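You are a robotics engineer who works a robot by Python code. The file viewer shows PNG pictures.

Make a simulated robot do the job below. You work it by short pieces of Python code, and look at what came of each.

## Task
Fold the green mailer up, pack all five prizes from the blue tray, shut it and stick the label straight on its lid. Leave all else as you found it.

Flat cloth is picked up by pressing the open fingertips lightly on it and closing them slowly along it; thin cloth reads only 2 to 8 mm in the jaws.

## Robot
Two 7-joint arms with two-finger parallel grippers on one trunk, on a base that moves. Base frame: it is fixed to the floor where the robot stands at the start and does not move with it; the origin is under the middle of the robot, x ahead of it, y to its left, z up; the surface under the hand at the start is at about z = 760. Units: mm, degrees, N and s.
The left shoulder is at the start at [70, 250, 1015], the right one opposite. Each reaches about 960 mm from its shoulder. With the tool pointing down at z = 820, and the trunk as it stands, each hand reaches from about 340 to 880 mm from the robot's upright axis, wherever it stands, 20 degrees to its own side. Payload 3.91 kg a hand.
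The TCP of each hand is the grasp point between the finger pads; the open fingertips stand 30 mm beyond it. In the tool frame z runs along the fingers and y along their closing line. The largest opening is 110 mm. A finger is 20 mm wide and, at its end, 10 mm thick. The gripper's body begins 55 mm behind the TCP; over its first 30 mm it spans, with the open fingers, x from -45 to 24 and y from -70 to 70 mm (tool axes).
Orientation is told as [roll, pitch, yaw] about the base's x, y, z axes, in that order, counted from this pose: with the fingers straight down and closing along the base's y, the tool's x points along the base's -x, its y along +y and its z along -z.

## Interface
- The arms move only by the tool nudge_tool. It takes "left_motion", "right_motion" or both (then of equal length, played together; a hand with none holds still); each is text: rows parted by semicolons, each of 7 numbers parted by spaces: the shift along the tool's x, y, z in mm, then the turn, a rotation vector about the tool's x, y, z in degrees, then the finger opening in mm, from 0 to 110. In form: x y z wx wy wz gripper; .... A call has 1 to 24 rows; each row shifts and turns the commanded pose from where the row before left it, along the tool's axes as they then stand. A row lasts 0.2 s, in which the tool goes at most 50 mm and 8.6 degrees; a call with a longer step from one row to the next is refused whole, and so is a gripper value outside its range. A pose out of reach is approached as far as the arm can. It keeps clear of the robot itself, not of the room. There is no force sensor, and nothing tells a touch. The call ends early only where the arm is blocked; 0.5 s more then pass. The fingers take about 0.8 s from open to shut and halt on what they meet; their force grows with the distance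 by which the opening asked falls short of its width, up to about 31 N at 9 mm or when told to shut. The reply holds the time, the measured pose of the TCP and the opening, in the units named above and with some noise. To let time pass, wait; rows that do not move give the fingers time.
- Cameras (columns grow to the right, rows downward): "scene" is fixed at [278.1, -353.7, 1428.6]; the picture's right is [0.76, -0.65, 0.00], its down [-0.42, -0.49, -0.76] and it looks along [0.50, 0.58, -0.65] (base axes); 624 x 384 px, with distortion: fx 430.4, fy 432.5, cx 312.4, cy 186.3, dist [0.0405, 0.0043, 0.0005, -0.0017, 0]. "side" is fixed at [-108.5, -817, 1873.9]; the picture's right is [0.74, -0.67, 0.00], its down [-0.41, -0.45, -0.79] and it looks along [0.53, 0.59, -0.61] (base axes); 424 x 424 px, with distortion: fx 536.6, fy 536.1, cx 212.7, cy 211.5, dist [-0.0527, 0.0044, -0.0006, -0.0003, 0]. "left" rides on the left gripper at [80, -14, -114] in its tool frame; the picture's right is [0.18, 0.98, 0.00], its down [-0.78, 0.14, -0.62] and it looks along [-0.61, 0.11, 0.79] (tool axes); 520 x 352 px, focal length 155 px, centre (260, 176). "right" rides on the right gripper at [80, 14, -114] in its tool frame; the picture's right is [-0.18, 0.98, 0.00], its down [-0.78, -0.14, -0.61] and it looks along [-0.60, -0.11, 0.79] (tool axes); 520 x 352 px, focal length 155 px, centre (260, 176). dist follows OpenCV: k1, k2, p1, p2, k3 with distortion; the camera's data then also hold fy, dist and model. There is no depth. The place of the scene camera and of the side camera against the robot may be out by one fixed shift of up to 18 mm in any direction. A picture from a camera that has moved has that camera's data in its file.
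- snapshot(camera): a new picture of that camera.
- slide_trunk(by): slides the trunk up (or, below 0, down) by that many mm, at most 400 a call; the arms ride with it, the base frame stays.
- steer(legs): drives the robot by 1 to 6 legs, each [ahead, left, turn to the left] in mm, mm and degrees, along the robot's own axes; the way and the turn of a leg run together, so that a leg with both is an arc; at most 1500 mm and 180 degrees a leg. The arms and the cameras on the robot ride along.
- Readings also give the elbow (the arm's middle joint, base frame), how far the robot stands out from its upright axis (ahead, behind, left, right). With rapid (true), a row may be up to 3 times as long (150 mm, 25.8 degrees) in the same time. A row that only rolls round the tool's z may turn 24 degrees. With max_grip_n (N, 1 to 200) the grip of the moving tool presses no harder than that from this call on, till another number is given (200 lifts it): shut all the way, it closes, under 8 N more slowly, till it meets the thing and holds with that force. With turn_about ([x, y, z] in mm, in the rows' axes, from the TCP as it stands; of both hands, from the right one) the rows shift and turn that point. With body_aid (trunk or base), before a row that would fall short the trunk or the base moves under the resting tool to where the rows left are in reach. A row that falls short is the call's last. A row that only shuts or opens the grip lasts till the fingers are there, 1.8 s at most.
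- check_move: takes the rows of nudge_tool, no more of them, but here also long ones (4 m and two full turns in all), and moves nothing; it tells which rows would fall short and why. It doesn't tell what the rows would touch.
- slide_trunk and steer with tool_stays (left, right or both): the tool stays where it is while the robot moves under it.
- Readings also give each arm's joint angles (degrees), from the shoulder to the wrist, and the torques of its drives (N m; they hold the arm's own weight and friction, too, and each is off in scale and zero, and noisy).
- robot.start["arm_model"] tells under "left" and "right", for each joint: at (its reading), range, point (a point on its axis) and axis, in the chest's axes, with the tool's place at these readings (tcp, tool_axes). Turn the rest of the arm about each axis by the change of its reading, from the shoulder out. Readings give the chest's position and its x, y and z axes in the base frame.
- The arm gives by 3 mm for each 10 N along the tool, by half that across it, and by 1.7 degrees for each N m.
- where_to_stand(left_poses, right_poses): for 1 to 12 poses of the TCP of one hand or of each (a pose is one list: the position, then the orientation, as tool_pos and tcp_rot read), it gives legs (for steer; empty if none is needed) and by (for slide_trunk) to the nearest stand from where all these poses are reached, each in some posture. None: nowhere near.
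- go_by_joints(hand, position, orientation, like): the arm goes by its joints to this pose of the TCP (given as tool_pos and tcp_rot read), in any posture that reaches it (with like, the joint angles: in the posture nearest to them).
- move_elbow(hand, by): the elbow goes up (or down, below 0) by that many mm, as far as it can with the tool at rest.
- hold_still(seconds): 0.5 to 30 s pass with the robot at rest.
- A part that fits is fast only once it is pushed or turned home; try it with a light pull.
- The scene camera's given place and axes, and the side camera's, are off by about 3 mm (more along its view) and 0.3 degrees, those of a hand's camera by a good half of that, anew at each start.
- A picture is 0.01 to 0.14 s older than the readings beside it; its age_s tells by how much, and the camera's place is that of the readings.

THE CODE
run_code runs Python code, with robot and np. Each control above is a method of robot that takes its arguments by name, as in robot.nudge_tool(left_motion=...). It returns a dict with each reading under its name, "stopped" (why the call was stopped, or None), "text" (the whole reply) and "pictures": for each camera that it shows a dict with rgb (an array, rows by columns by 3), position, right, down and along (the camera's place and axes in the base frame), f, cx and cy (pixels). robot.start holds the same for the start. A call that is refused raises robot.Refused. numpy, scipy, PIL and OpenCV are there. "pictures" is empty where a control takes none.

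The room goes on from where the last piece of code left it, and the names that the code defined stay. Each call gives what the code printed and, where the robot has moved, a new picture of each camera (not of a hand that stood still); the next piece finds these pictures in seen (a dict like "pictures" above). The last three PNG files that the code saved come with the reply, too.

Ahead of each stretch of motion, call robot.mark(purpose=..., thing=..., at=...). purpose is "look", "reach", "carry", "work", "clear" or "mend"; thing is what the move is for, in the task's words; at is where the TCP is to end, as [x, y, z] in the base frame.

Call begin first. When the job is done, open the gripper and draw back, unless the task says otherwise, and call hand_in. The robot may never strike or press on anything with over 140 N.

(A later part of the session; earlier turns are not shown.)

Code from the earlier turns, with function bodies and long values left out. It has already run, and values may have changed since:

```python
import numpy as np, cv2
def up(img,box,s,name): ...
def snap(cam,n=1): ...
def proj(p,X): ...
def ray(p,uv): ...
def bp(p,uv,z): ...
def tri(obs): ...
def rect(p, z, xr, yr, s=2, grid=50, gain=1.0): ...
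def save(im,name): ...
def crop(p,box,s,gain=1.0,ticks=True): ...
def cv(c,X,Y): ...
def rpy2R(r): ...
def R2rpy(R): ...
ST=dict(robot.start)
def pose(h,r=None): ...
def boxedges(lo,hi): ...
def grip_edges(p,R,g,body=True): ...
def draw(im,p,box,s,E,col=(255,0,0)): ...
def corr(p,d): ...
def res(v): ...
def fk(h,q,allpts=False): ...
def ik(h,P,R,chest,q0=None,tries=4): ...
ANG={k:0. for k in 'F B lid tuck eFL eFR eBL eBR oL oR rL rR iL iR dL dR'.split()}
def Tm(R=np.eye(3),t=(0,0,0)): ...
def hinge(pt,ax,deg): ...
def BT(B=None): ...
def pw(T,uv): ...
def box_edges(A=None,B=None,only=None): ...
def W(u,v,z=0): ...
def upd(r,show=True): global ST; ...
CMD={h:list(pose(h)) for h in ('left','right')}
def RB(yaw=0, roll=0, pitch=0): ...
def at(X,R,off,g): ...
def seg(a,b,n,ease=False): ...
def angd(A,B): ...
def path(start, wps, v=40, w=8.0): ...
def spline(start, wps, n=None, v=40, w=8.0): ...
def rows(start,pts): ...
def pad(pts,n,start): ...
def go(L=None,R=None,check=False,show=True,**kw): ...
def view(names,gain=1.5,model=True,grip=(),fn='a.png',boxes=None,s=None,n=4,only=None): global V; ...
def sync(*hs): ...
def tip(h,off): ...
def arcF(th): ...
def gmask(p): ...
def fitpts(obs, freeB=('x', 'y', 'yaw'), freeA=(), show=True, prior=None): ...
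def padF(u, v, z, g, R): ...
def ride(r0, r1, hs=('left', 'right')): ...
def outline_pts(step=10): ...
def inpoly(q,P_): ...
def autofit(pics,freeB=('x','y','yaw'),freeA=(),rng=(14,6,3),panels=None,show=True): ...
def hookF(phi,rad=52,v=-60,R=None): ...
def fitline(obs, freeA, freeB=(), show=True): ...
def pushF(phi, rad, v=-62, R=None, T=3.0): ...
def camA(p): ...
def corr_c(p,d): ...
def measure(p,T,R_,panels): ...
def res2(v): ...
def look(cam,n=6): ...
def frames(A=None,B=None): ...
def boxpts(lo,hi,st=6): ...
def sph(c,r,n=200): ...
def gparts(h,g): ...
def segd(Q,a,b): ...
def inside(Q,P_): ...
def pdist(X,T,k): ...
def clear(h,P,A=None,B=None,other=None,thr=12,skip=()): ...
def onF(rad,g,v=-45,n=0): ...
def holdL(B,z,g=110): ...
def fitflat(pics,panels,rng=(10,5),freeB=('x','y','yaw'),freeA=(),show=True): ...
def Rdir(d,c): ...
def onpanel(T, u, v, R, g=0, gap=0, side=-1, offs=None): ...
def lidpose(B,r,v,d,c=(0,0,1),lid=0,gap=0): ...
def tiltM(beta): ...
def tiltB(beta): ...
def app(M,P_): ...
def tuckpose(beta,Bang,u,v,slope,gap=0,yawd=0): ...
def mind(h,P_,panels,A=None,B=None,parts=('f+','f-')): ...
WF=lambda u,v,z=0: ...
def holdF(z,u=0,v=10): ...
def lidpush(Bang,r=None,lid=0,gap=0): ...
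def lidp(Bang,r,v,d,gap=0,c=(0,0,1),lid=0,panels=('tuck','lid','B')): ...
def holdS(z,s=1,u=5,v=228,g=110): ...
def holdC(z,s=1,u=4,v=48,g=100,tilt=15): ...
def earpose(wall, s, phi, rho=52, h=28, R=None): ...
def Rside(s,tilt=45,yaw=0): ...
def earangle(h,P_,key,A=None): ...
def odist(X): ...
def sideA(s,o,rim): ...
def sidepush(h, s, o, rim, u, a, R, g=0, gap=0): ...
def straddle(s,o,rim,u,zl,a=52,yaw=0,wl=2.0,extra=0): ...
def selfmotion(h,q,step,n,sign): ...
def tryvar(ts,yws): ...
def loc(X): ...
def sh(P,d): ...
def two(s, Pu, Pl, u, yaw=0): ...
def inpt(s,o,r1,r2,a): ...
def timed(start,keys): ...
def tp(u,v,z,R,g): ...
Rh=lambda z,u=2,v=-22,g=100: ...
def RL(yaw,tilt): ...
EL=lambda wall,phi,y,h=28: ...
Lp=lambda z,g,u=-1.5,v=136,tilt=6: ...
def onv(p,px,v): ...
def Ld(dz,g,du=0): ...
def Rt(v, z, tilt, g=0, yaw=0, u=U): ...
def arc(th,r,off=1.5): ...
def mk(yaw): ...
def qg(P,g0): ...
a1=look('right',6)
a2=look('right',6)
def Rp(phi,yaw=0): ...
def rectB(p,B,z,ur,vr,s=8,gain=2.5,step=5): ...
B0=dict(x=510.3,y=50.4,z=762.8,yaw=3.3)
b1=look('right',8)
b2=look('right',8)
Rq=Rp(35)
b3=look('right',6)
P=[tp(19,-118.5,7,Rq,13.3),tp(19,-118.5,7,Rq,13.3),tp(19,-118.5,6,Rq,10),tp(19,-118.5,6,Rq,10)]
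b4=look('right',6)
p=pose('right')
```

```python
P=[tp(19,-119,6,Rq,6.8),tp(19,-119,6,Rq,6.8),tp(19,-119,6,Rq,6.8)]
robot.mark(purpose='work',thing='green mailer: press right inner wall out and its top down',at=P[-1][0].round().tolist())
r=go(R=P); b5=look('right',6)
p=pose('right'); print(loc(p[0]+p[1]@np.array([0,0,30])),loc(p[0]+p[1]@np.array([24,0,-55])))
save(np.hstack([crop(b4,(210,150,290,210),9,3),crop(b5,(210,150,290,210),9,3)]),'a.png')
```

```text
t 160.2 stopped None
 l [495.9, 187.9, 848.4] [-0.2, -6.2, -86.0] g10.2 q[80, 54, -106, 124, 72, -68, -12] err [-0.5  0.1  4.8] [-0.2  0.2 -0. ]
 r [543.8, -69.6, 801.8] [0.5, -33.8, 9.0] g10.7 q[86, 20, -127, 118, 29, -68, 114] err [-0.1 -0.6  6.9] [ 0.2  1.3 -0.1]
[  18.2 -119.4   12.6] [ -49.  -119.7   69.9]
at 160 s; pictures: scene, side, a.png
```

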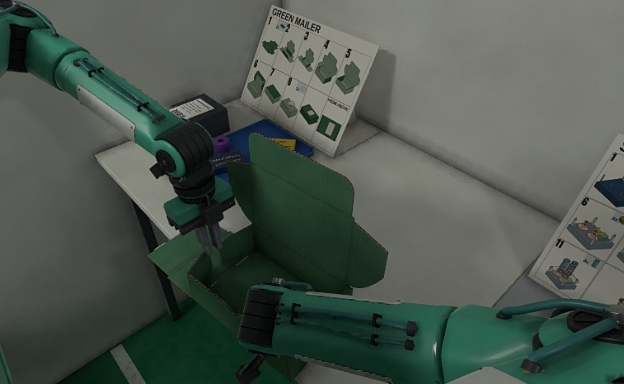

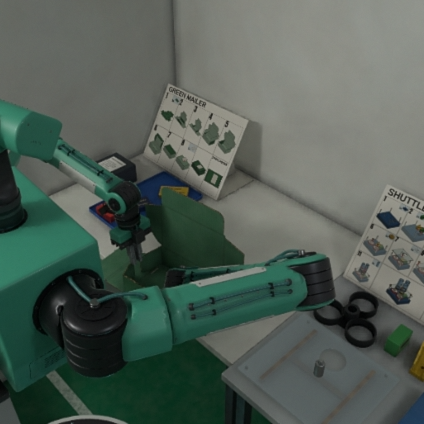

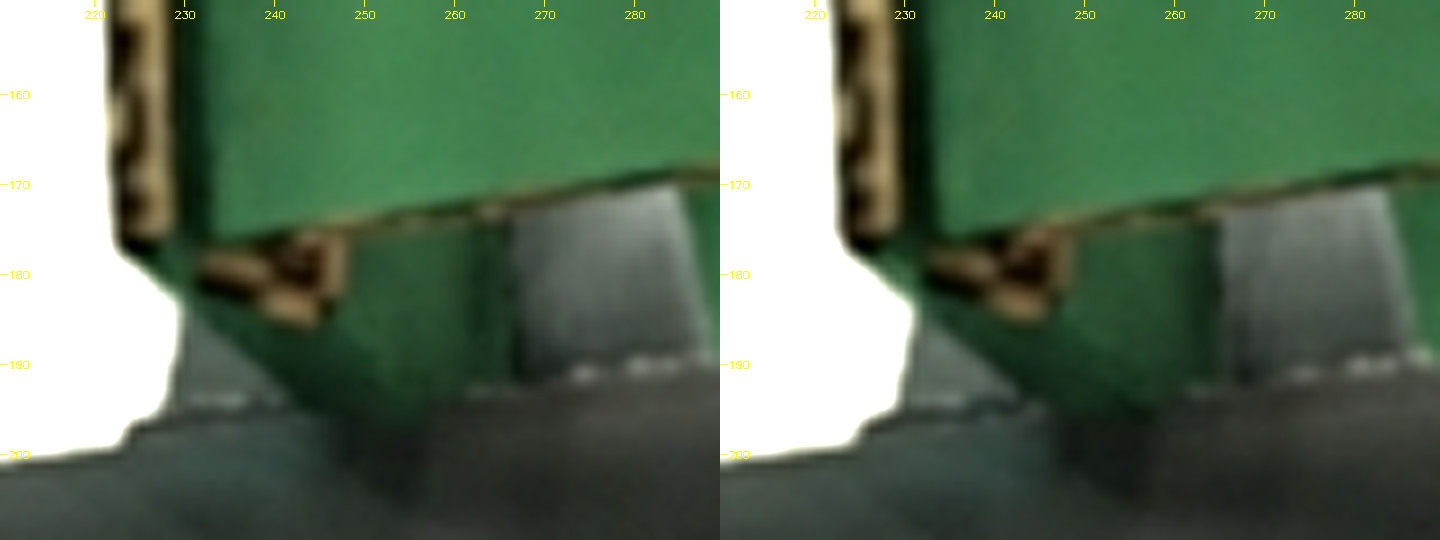

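```python
P=[tp(19,-119.5,6,Rq,3.4),tp(19,-120,5,Rq,0),tp(19,-120,4,Rq,0),tp(19,-120,3,Rq,0),tp(19,-120,3,Rq,0)]
r=go(R=P); b6=look('right',6); print(ST['right_joint torques'])
p=pose('right'); print(loc(p[0]+p[1]@np.array([0,0,30])),loc(p[0]+p[1]@np.array([24,0,-55])))
save(np.hstack([crop(b5,(210,150,290,210),9,3),crop(b6,(210,150,290,210),9,3)]),'a.png')
```

```text
t 161.6 stopped None
 l [495.9, 187.9, 848.4] [-0.1, -6.2, -86.0] g10.1 q[80, 54, -106, 124, 72, -68, -12] err [-0.5  0.1  4.8] [-0.2  0.1 -0. ]
 r [543.6, -72.2, 802.2] [0.1, -33.6, 9.2] g8.3 q[86, 20, -127, 118, 29, -68, 113] err [-0.5 -2.2 10.3] [-0.1  1.4 -0.1]
[7.37, -0.76, -2.32, -0.24, 0.71, 1.35, -0.21]
[  17.5 -122.1   12.9] [ -49.5 -122.    70.4]
at 162 s; pictures: scene, side, a.png
```

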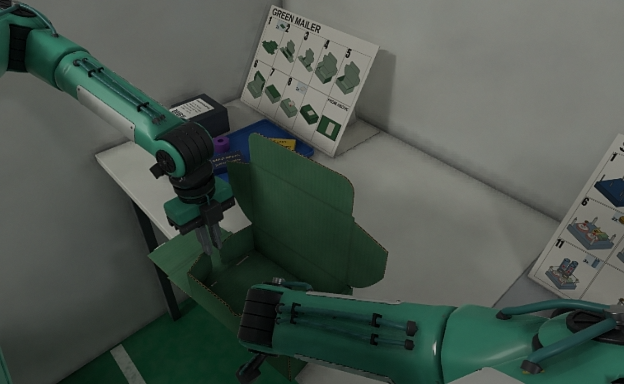

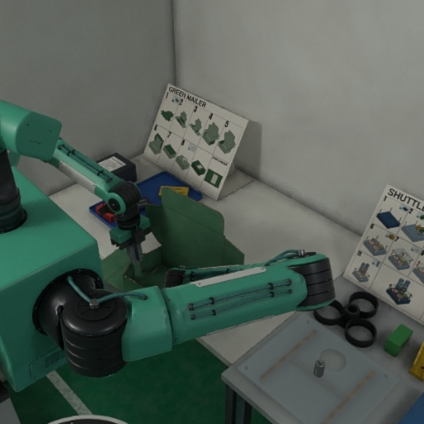

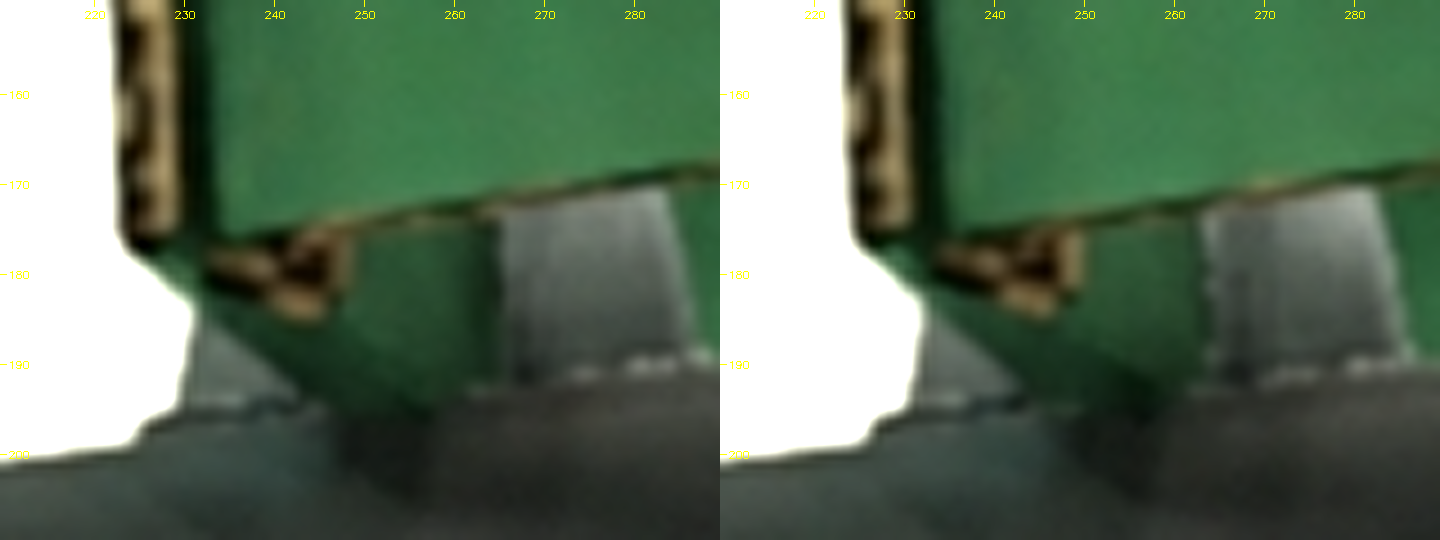

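```python
P=[tp(19,-120.5,3,Rq,8.3),tp(19,-120.5,2,Rq,8.3),tp(19,-120.5,1,Rq,8.3),tp(19,-120.5,1,Rq,8.3)]
r=go(R=P); b7=look('right',6); print(ST['right_joint torques'])
p=pose('right'); print(loc(p[0]+p[1]@np.array([0,0,30])),loc(p[0]+p[1]@np.array([24,0,-55])))
save(np.hstack([crop(b6,(210,150,290,210),9,3),crop(b7,(210,150,290,210),9,3)]),'a.png')
```

```text
t 162.6 stopped None
 l [495.8, 188.2, 848.4] [-0.1, -6.2, -85.9] g10.6 q[80, 54, -106, 124, 72, -68, -12] err [-0.6  0.4  4.8] [-0.2  0.1  0.1]
 r [543.6, -72.3, 801.0] [0.0, -33.0, 9.5] g9.5 q[84, 22, -124, 118, 30, -69, 111] err [-0.6 -1.8 11.1] [-0.3  2.   0.1]
[7.31, 0.73, -3.29, -1.36, 1.5, 0.6, -0.01]
[  17.3 -122.1   11.5] [ -49.2 -122.3   69.8]
at 163 s; pictures: scene, side, a.png
```

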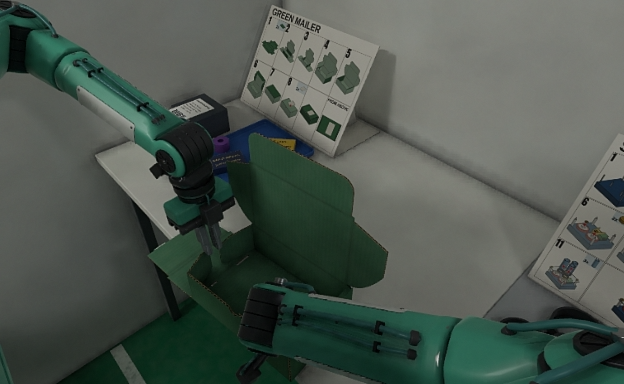

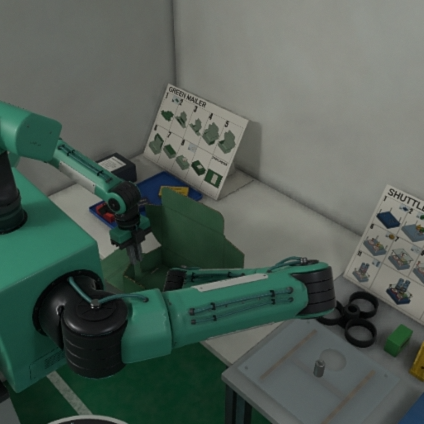

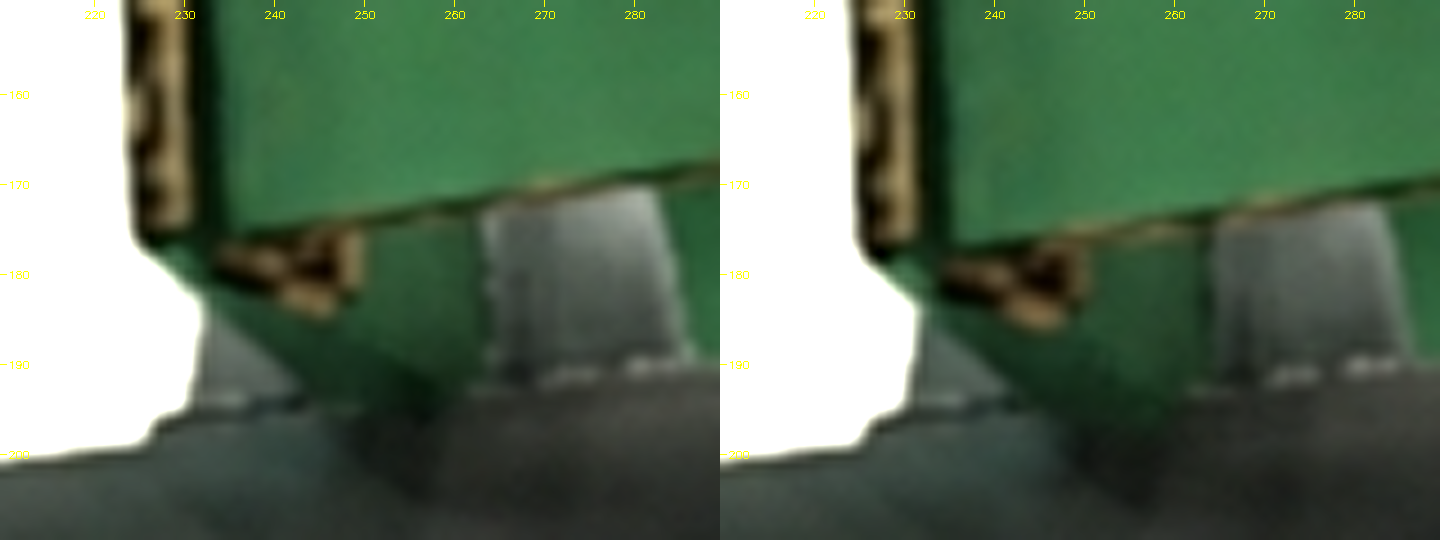

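```python
pl=look('left',10); pr=look('right',10)
save(crop(pl,(170,105,350,200),7.7,2.4),'a.png')
save(crop(pr,(200,20,520,220),4.4,2.8),'b.png')
view(['scene'],fn='c.png',boxes={'scene':(170,200,330,350)},gain=2.2)
```

```text
at 163 s; pictures: a.png, b.png, c.png
```

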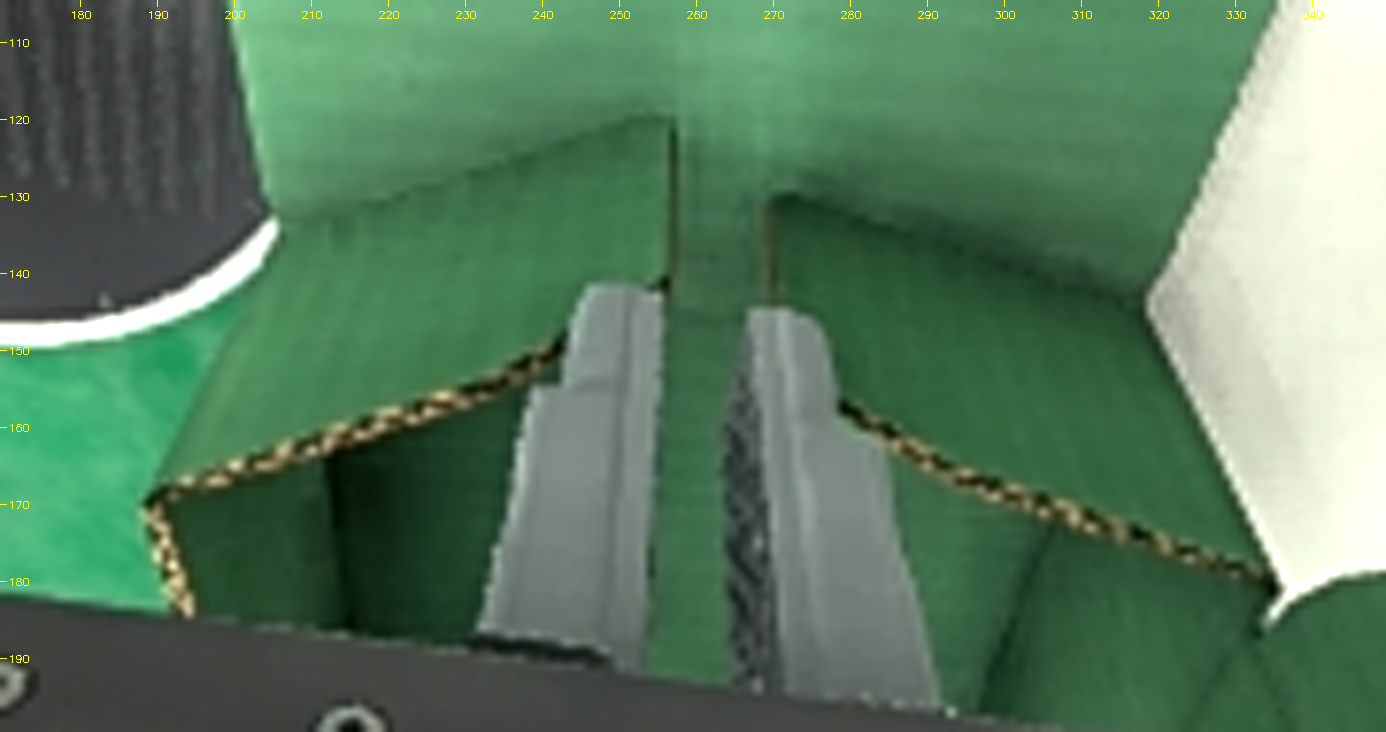

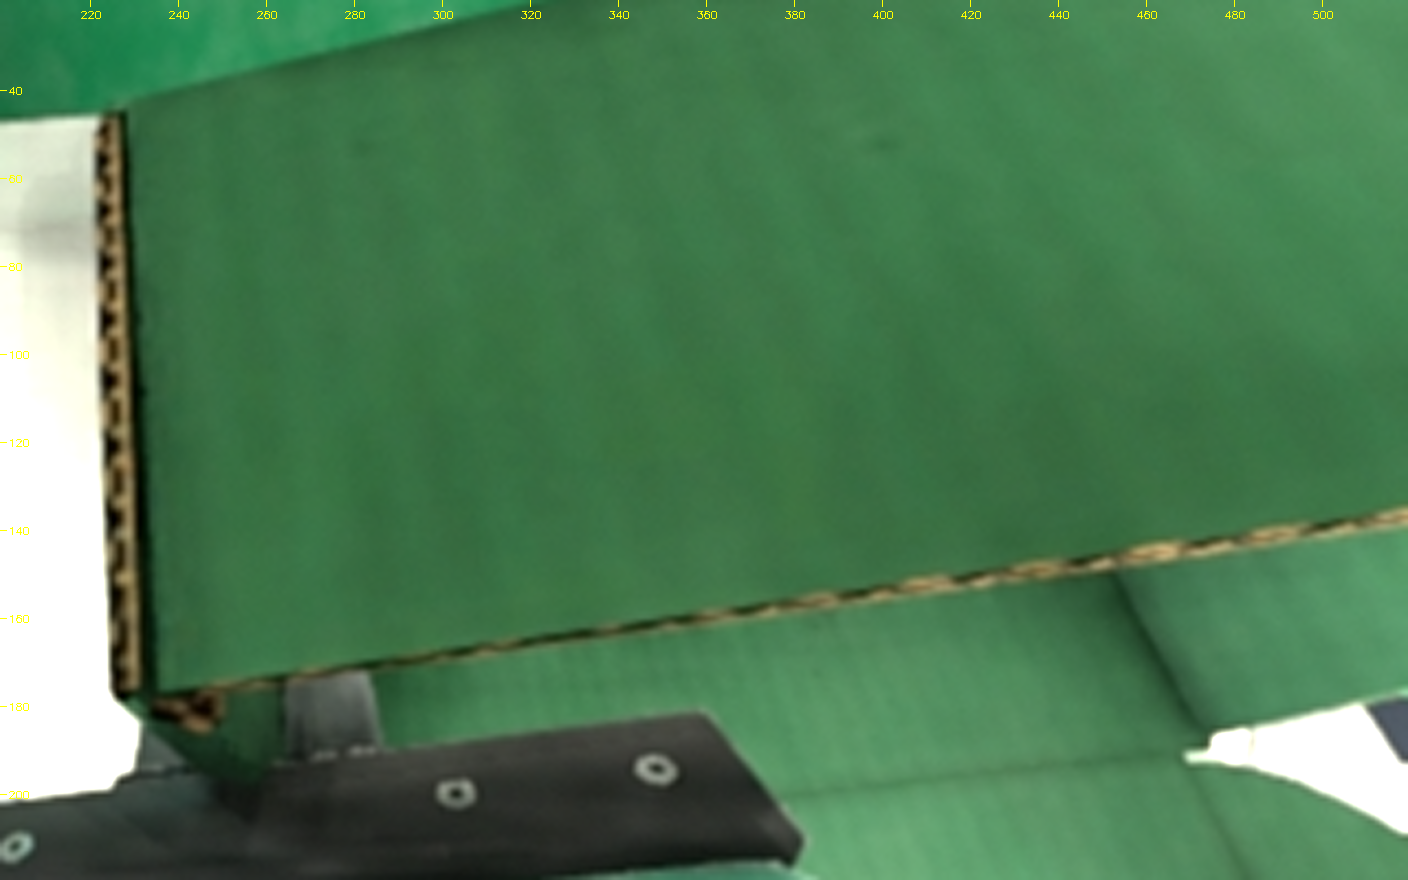

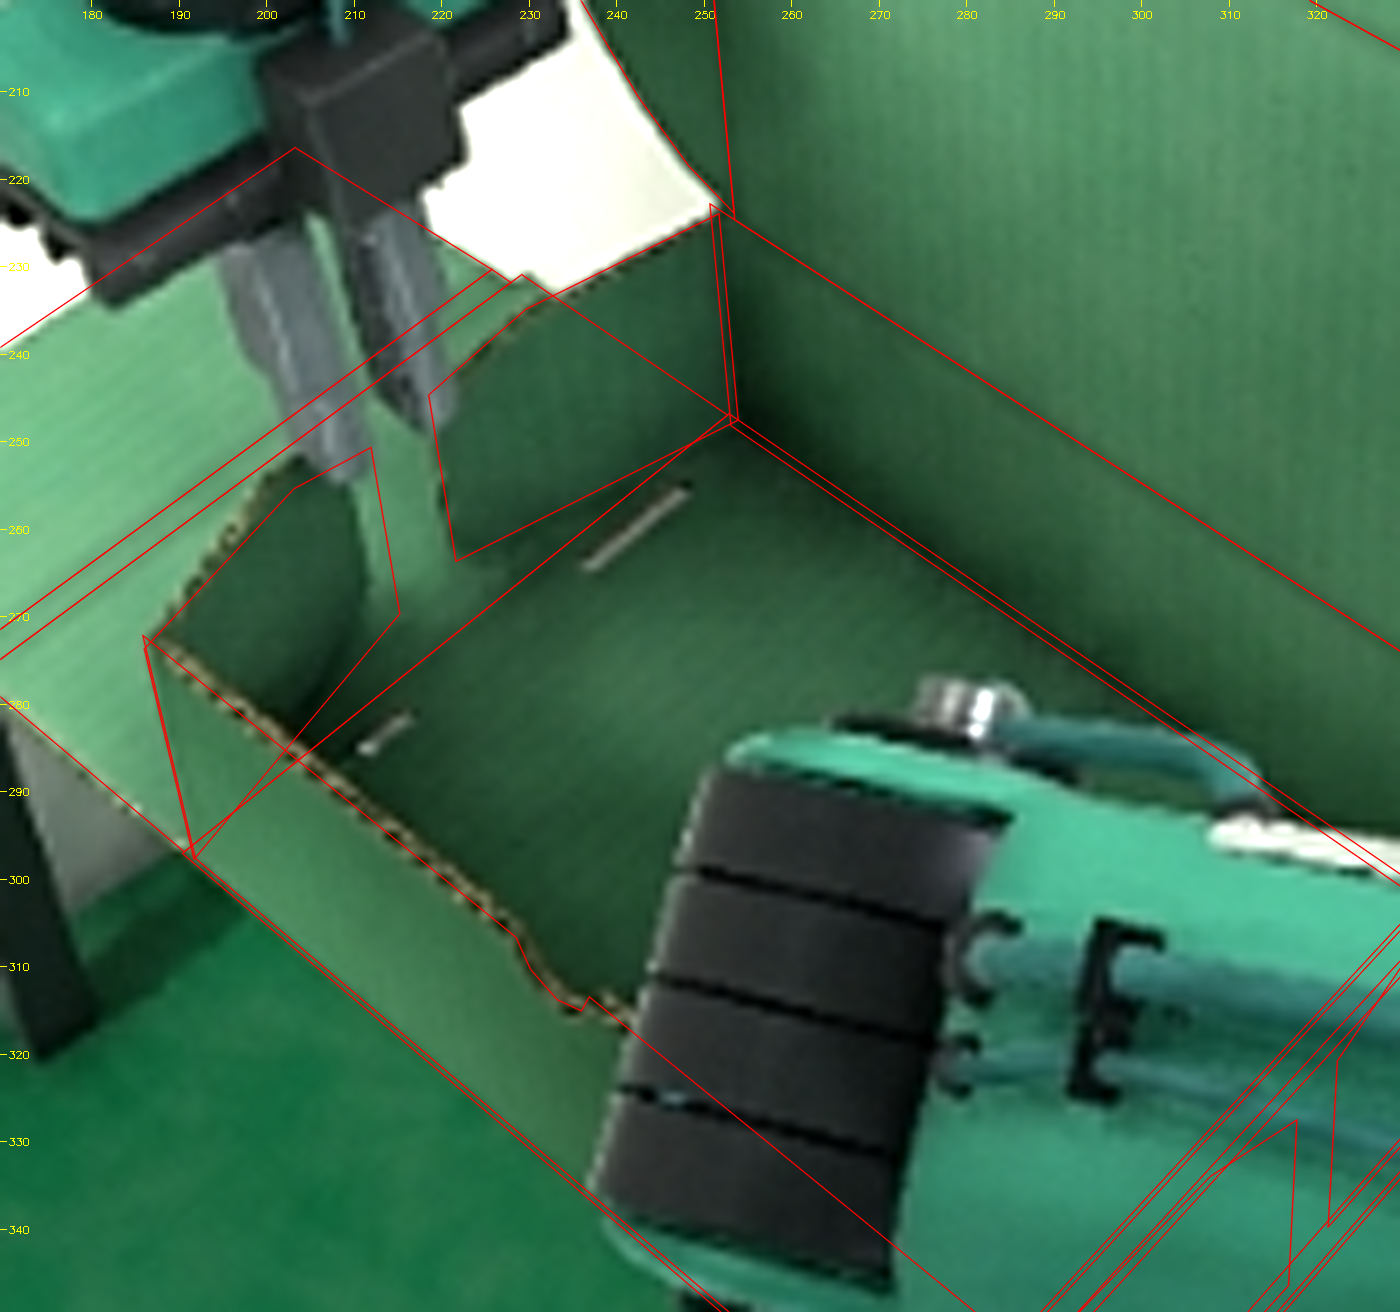

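```python
P=[tp(19,-119,3,Rq,16),tp(19,-117,4,Rq,28),tp(19,-117,6,Rq,28),tp(19,-117,14,Rq,28),tp(17,-117,24,Rp(30),28),tp(14,-117,30,Rp(24),28)]
robot.mark(purpose='clear',thing='green mailer: right side wall',at=P[-1][0].round().tolist())
r=go(R=P); b8=look('right',6)
save(crop(b8,(180,60,380,220),7,3),'a.png')
```

```text
t 164.3 stopped None
 l [497.1, 187.6, 848.1] [-0.3, -6.0, -86.0] g9.9 q[80, 54, -106, 125, 72, -68, -12] err [ 0.7 -0.2  4.5] [-0.   0.3 -0. ]
 r [543.5, -70.1, 818.5] [0.3, -23.9, 9.4] g28.5 q[88, 22, -121, 118, 45, -66, 103] err [-0.1 -3.  -3.2] [0.3 0.1 0.1]
at 164 s; pictures: scene, right, side, a.png
```

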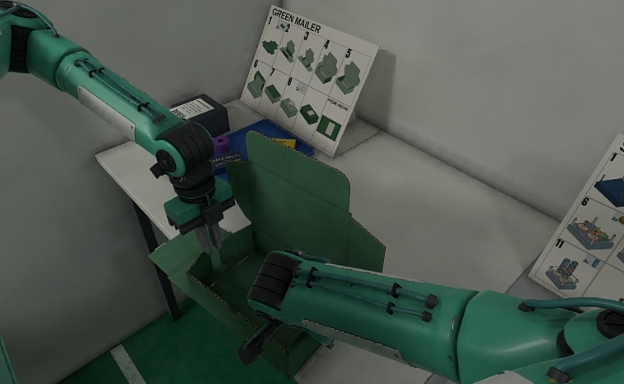

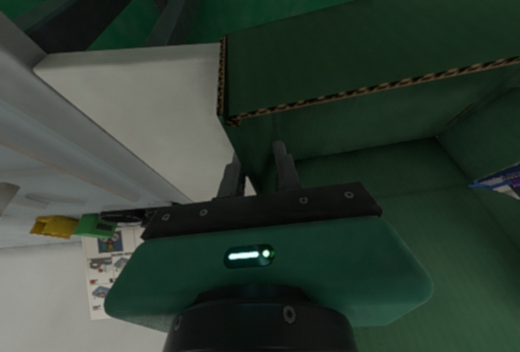

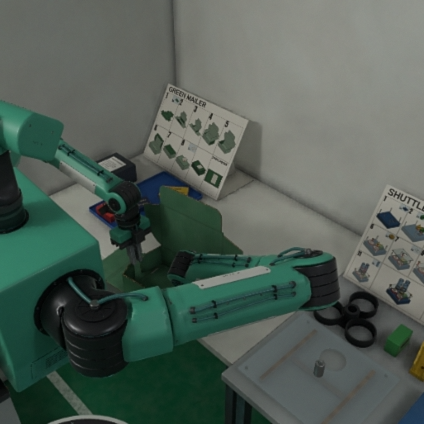

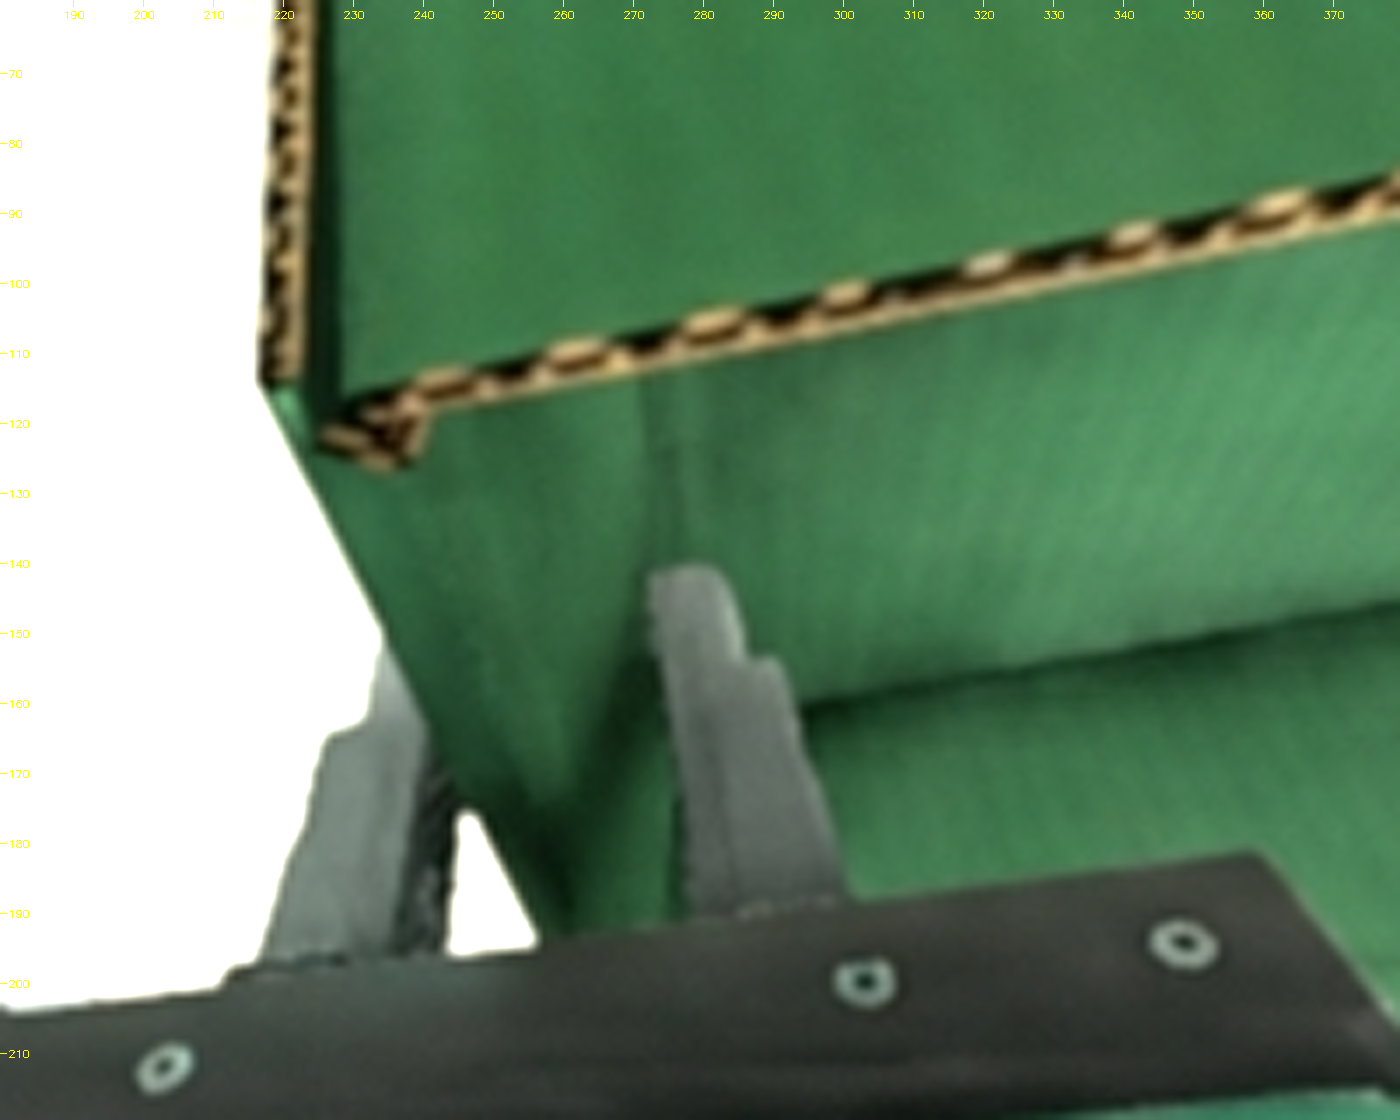

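```python
pr=b8
obs=[(pr,'oR',(-79.5,-123,-1.5),(223.5,37)),(pr,'oR',(-79.5,-195.5,-1.5),(219.8,114)),(pr,'floor',(80,121,-1.5),(437,136))]
ANG.update(F=93,oR=90,rR=67,iR=105)
view(['right'],fn='a.png',boxes={'right':(180,20,500,220)},gain=2.8)
view(['scene','side'],fn='b.png',boxes={'scene':(130,90,450,384),'side':(90,150,300,360)})
view(['left'],fn='c.png',gain=2)
```

```text
at 164 s; pictures: a.png, b.png, c.png
```

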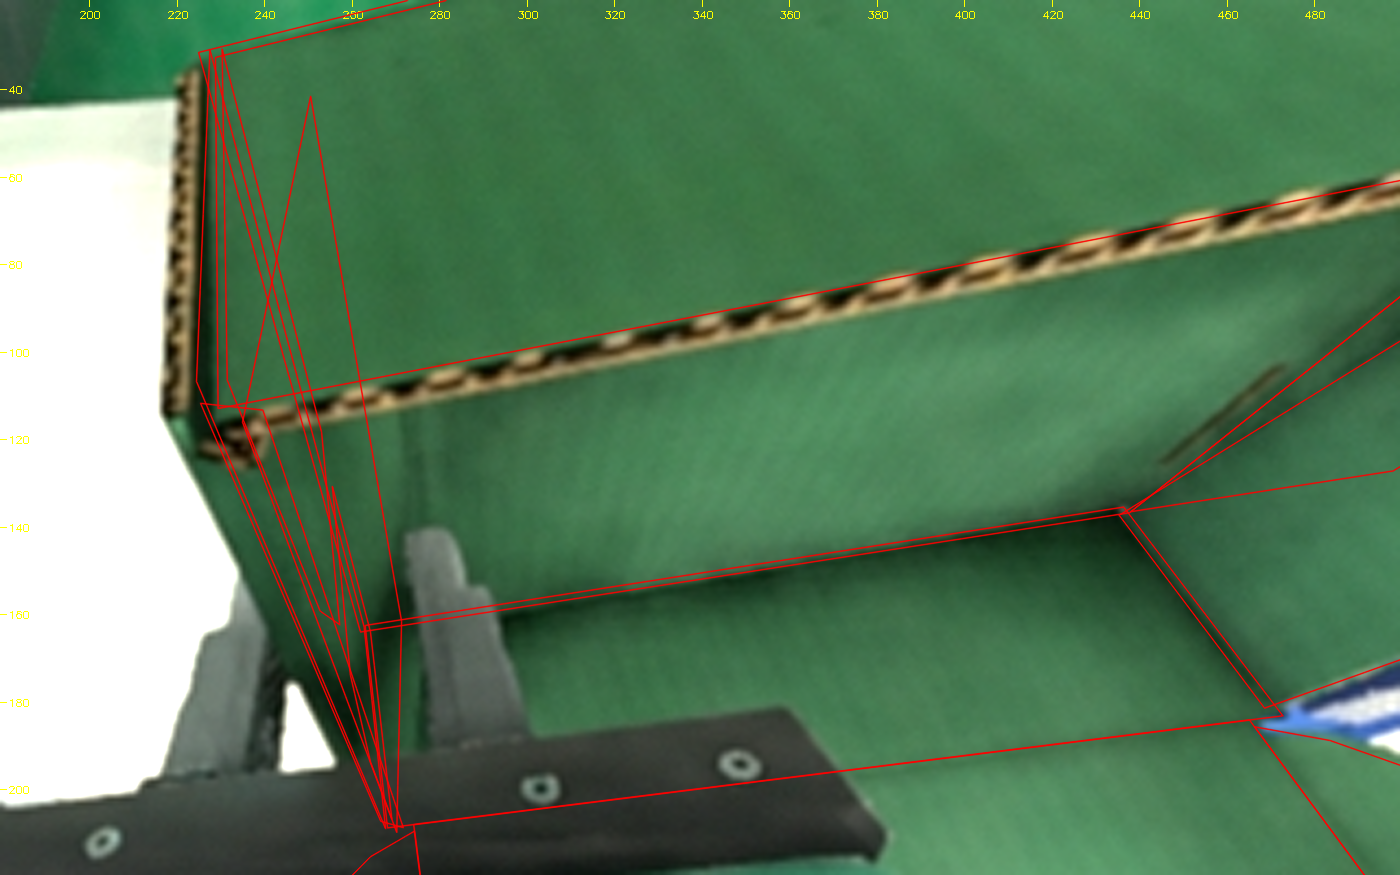

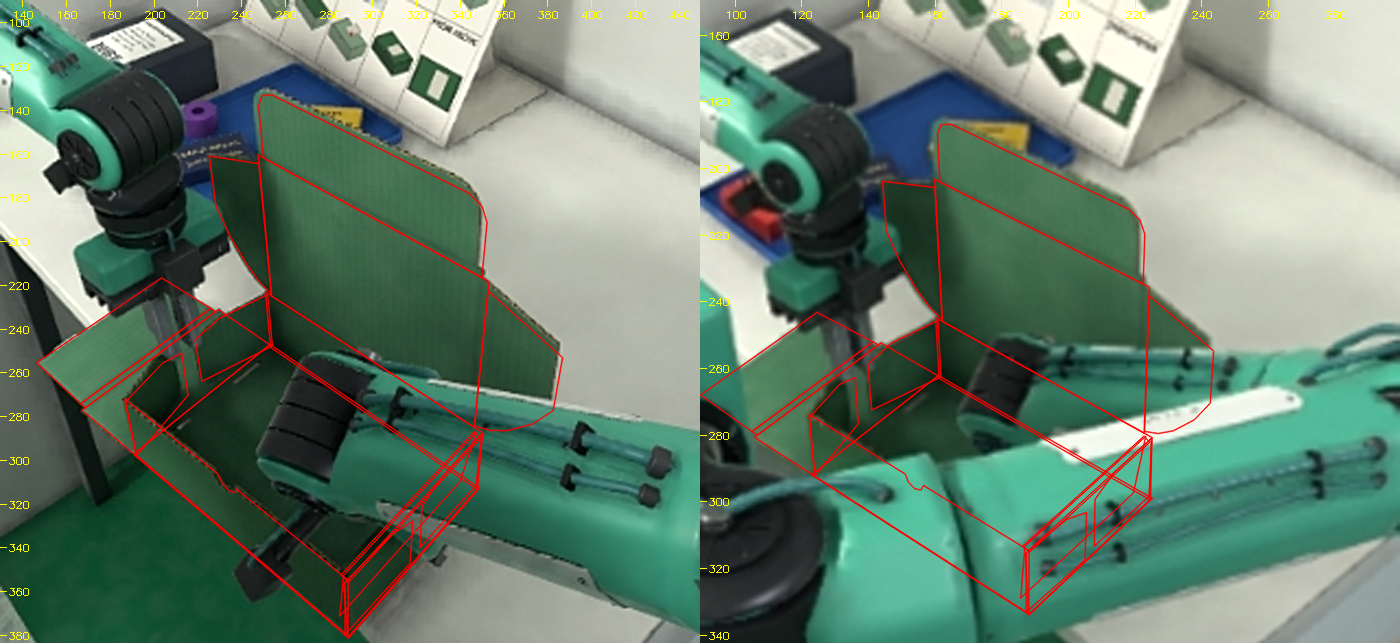

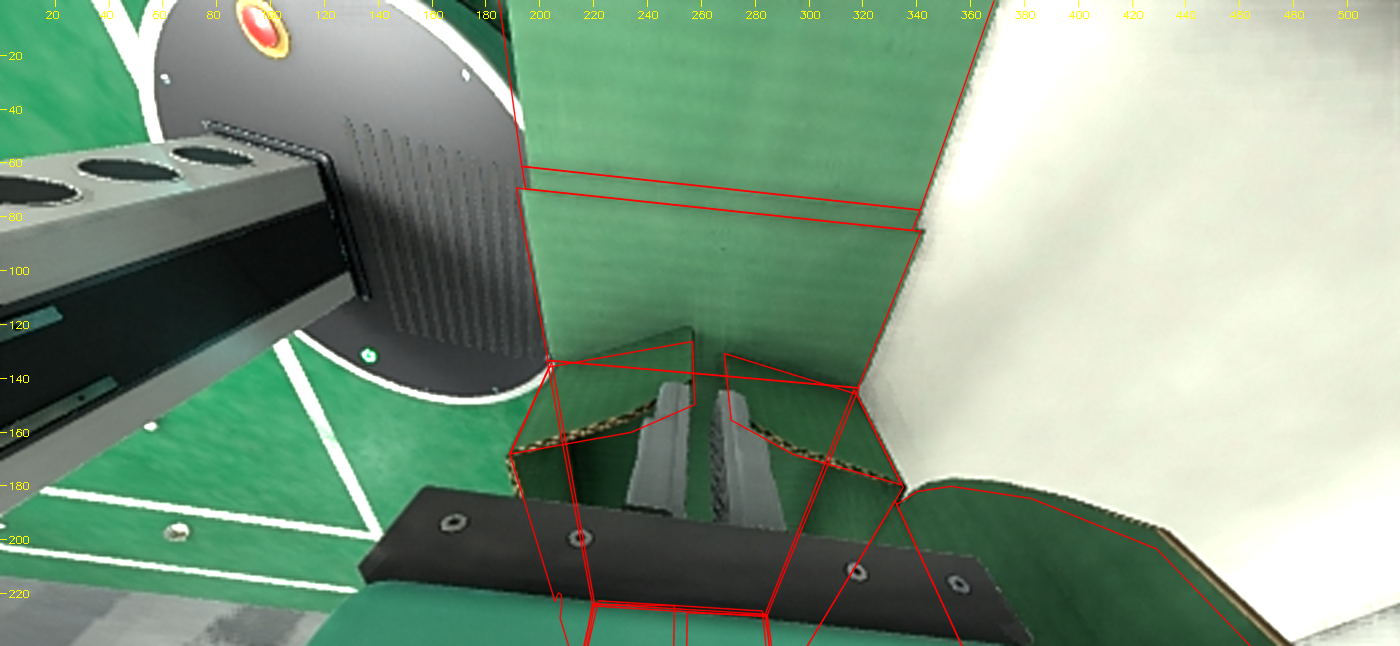

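```python
PR=[tp(17,-119,25,Rp(29),18),tp(19,-120,21,Rq,9),tp(19,-120,18,Rq,9),tp(19,-120,16.5,Rq,9)]+[tp(19,-120,16.5,Rq,9)]*4
c0=CMD['left']
PL=[c0]*4+[Ld(5,11),Ld(11,15),Ld(20,24),Ld(32,40)]
robot.mark(purpose='mend',thing='green mailer: free the front wall from under the right rim',at=PL[-1][0].round().tolist())
r=go(L=PL,R=PR); b9=look('right',6)
p=pose('right'); print(loc(p[0]+p[1]@np.array([0,0,30])),loc(p[0]+p[1]@np.array([24,0,-55])))
save(np.hstack([crop(b7,(210,140,290,210),9,3),crop(b9,(210,140,290,210),9,3)]),'a.png')
view(['left'],fn='c.png',gain=2)
```

```text
t 166.2 stopped None
 l [494.8, 188.3, 875.7] [-0.3, -6.1, -85.7] g40.4 q[82, 56, -104, 127, 75, -71, -12] err [-1.6  0.5  0.1] [-0.1  0.3  0.3]
 r [544.0, -72.0, 805.5] [0.3, -34.7, 9.5] g9.3 q[84, 22, -124, 120, 27, -70, 111] err [-0.1 -2.   0.1] [0.2 0.3 0.3]
[  18.4 -121.7   16.5] [ -49.7 -122.3   72.8]
at 166 s; pictures: scene, right, left, side, a.png, c.png
```

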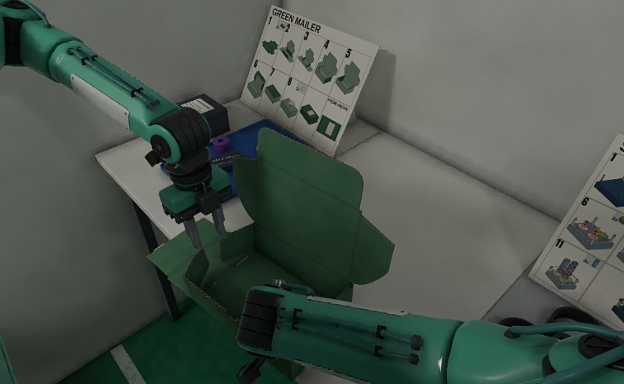

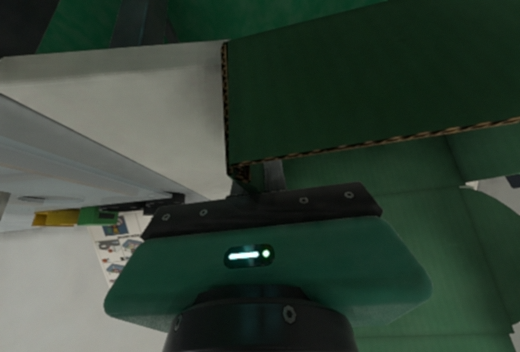

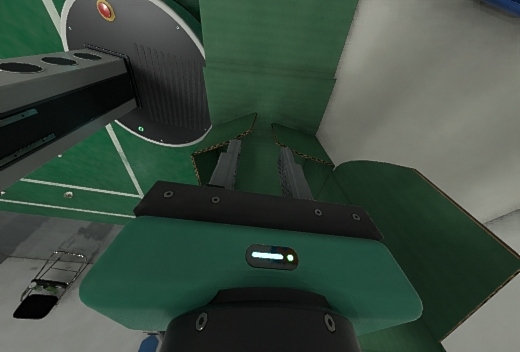

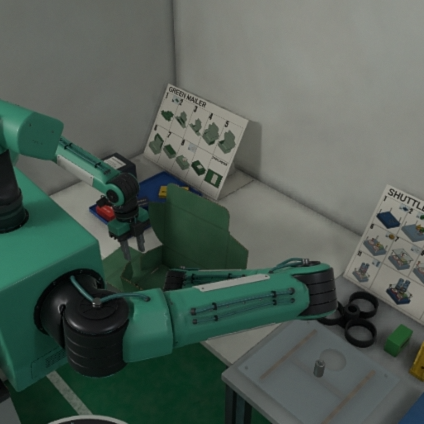

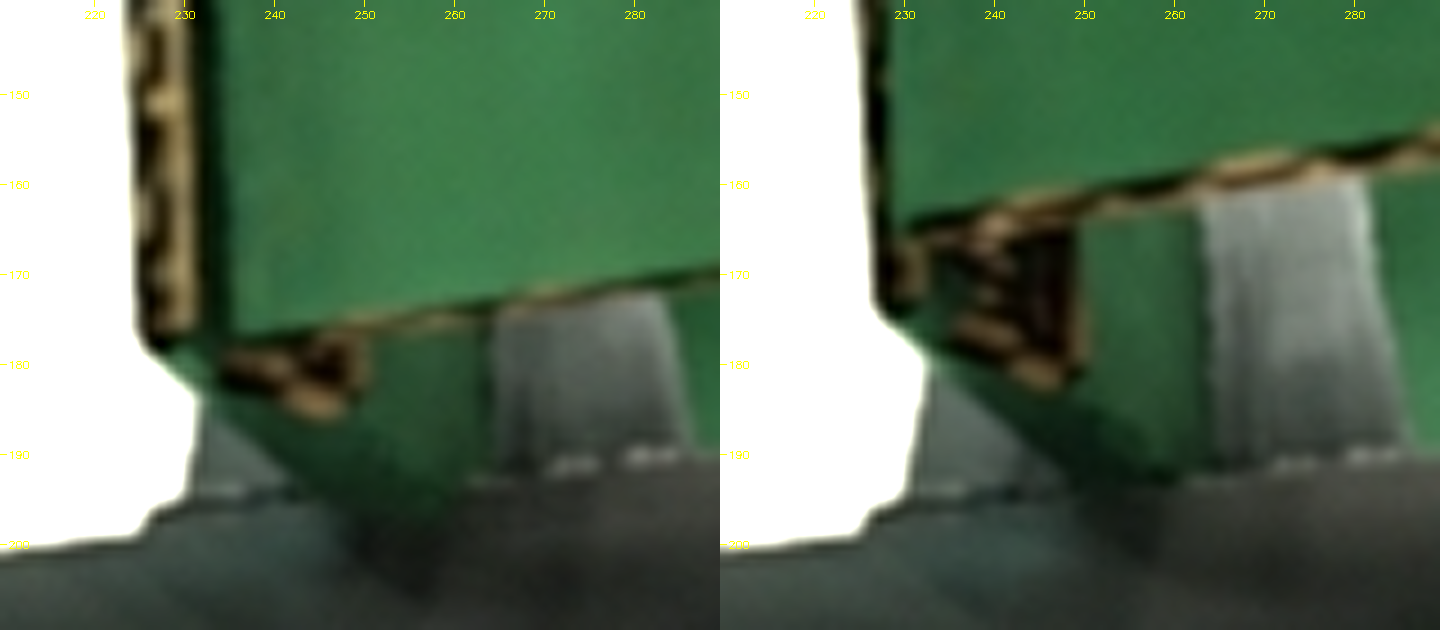

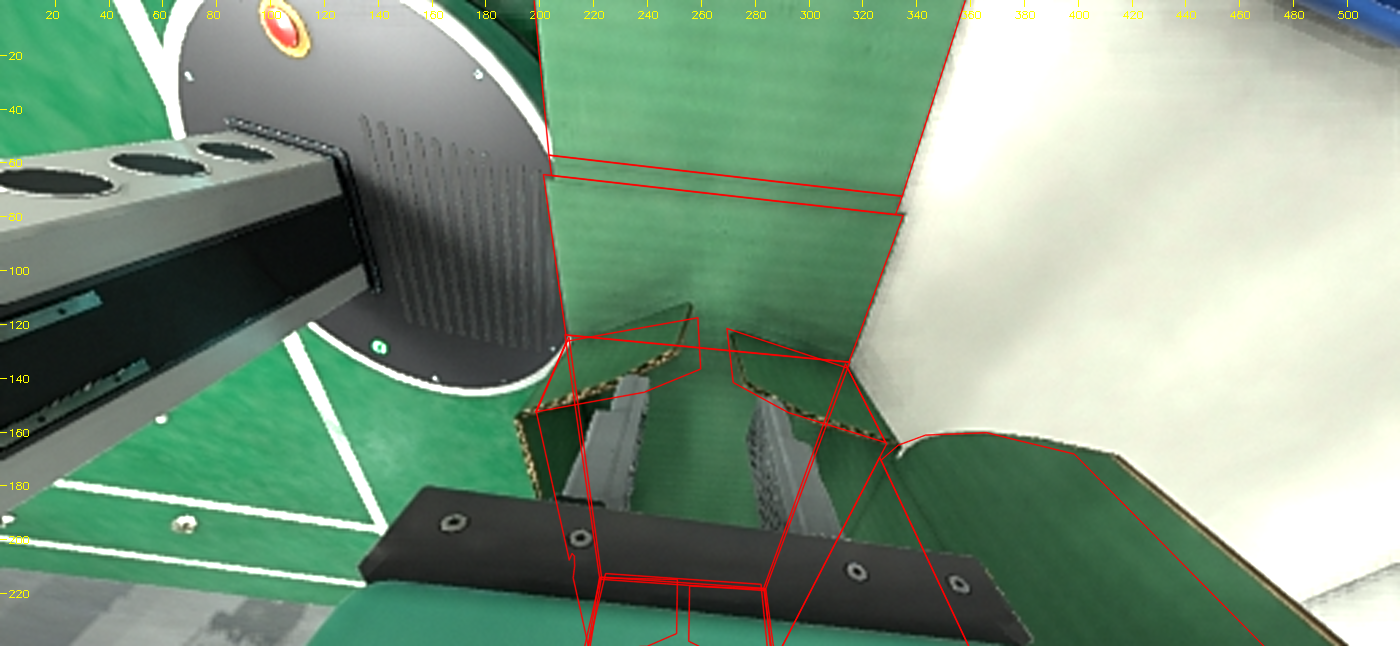

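```python
PR=[tp(19,-120,12,Rq,9),tp(19,-120,8,Rq,9),tp(19,-120,4,Rq,9),tp(19,-120,1,Rq,9),tp(19,-120,1,Rq,9)]
robot.mark(purpose='work',thing='green mailer: press top of right wall down so the tabs drop in',at=PR[-1][0].round().tolist())
r=go(R=PR); b10=look('right',6); print(ST['right_joint torques'])
p=pose('right'); print(loc(p[0]+p[1]@np.array([0,0,30])),loc(p[0]+p[1]@np.array([24,0,-55])))
save(np.hstack([crop(b9,(210,140,290,210),9,3),crop(b10,(210,140,290,210),9,3)]),'a.png')
view(['left'],fn='c.png',gain=2)
```

```text
t 167.4 stopped None
 l [494.4, 188.4, 875.2] [-0.2, -6.2, -86.0] g40.4 q[82, 55, -104, 127, 75, -70, -12] err [-2.   0.6 -0.4] [-0.2  0.2 -0. ]
 r [543.7, -71.9, 800.4] [0.2, -33.2, 9.4] g10.0 q[83, 22, -124, 119, 29, -69, 110] err [-0.4 -1.9 10.5] [-0.1  1.8  0.1]
[7.63, 1.95, -2.99, -0.76, 1.39, 0.93, -0.06]
[  17.5 -121.7   11. ] [ -49.1 -122.    69. ]
at 168 s; pictures: scene, right, side, a.png, c.png
```

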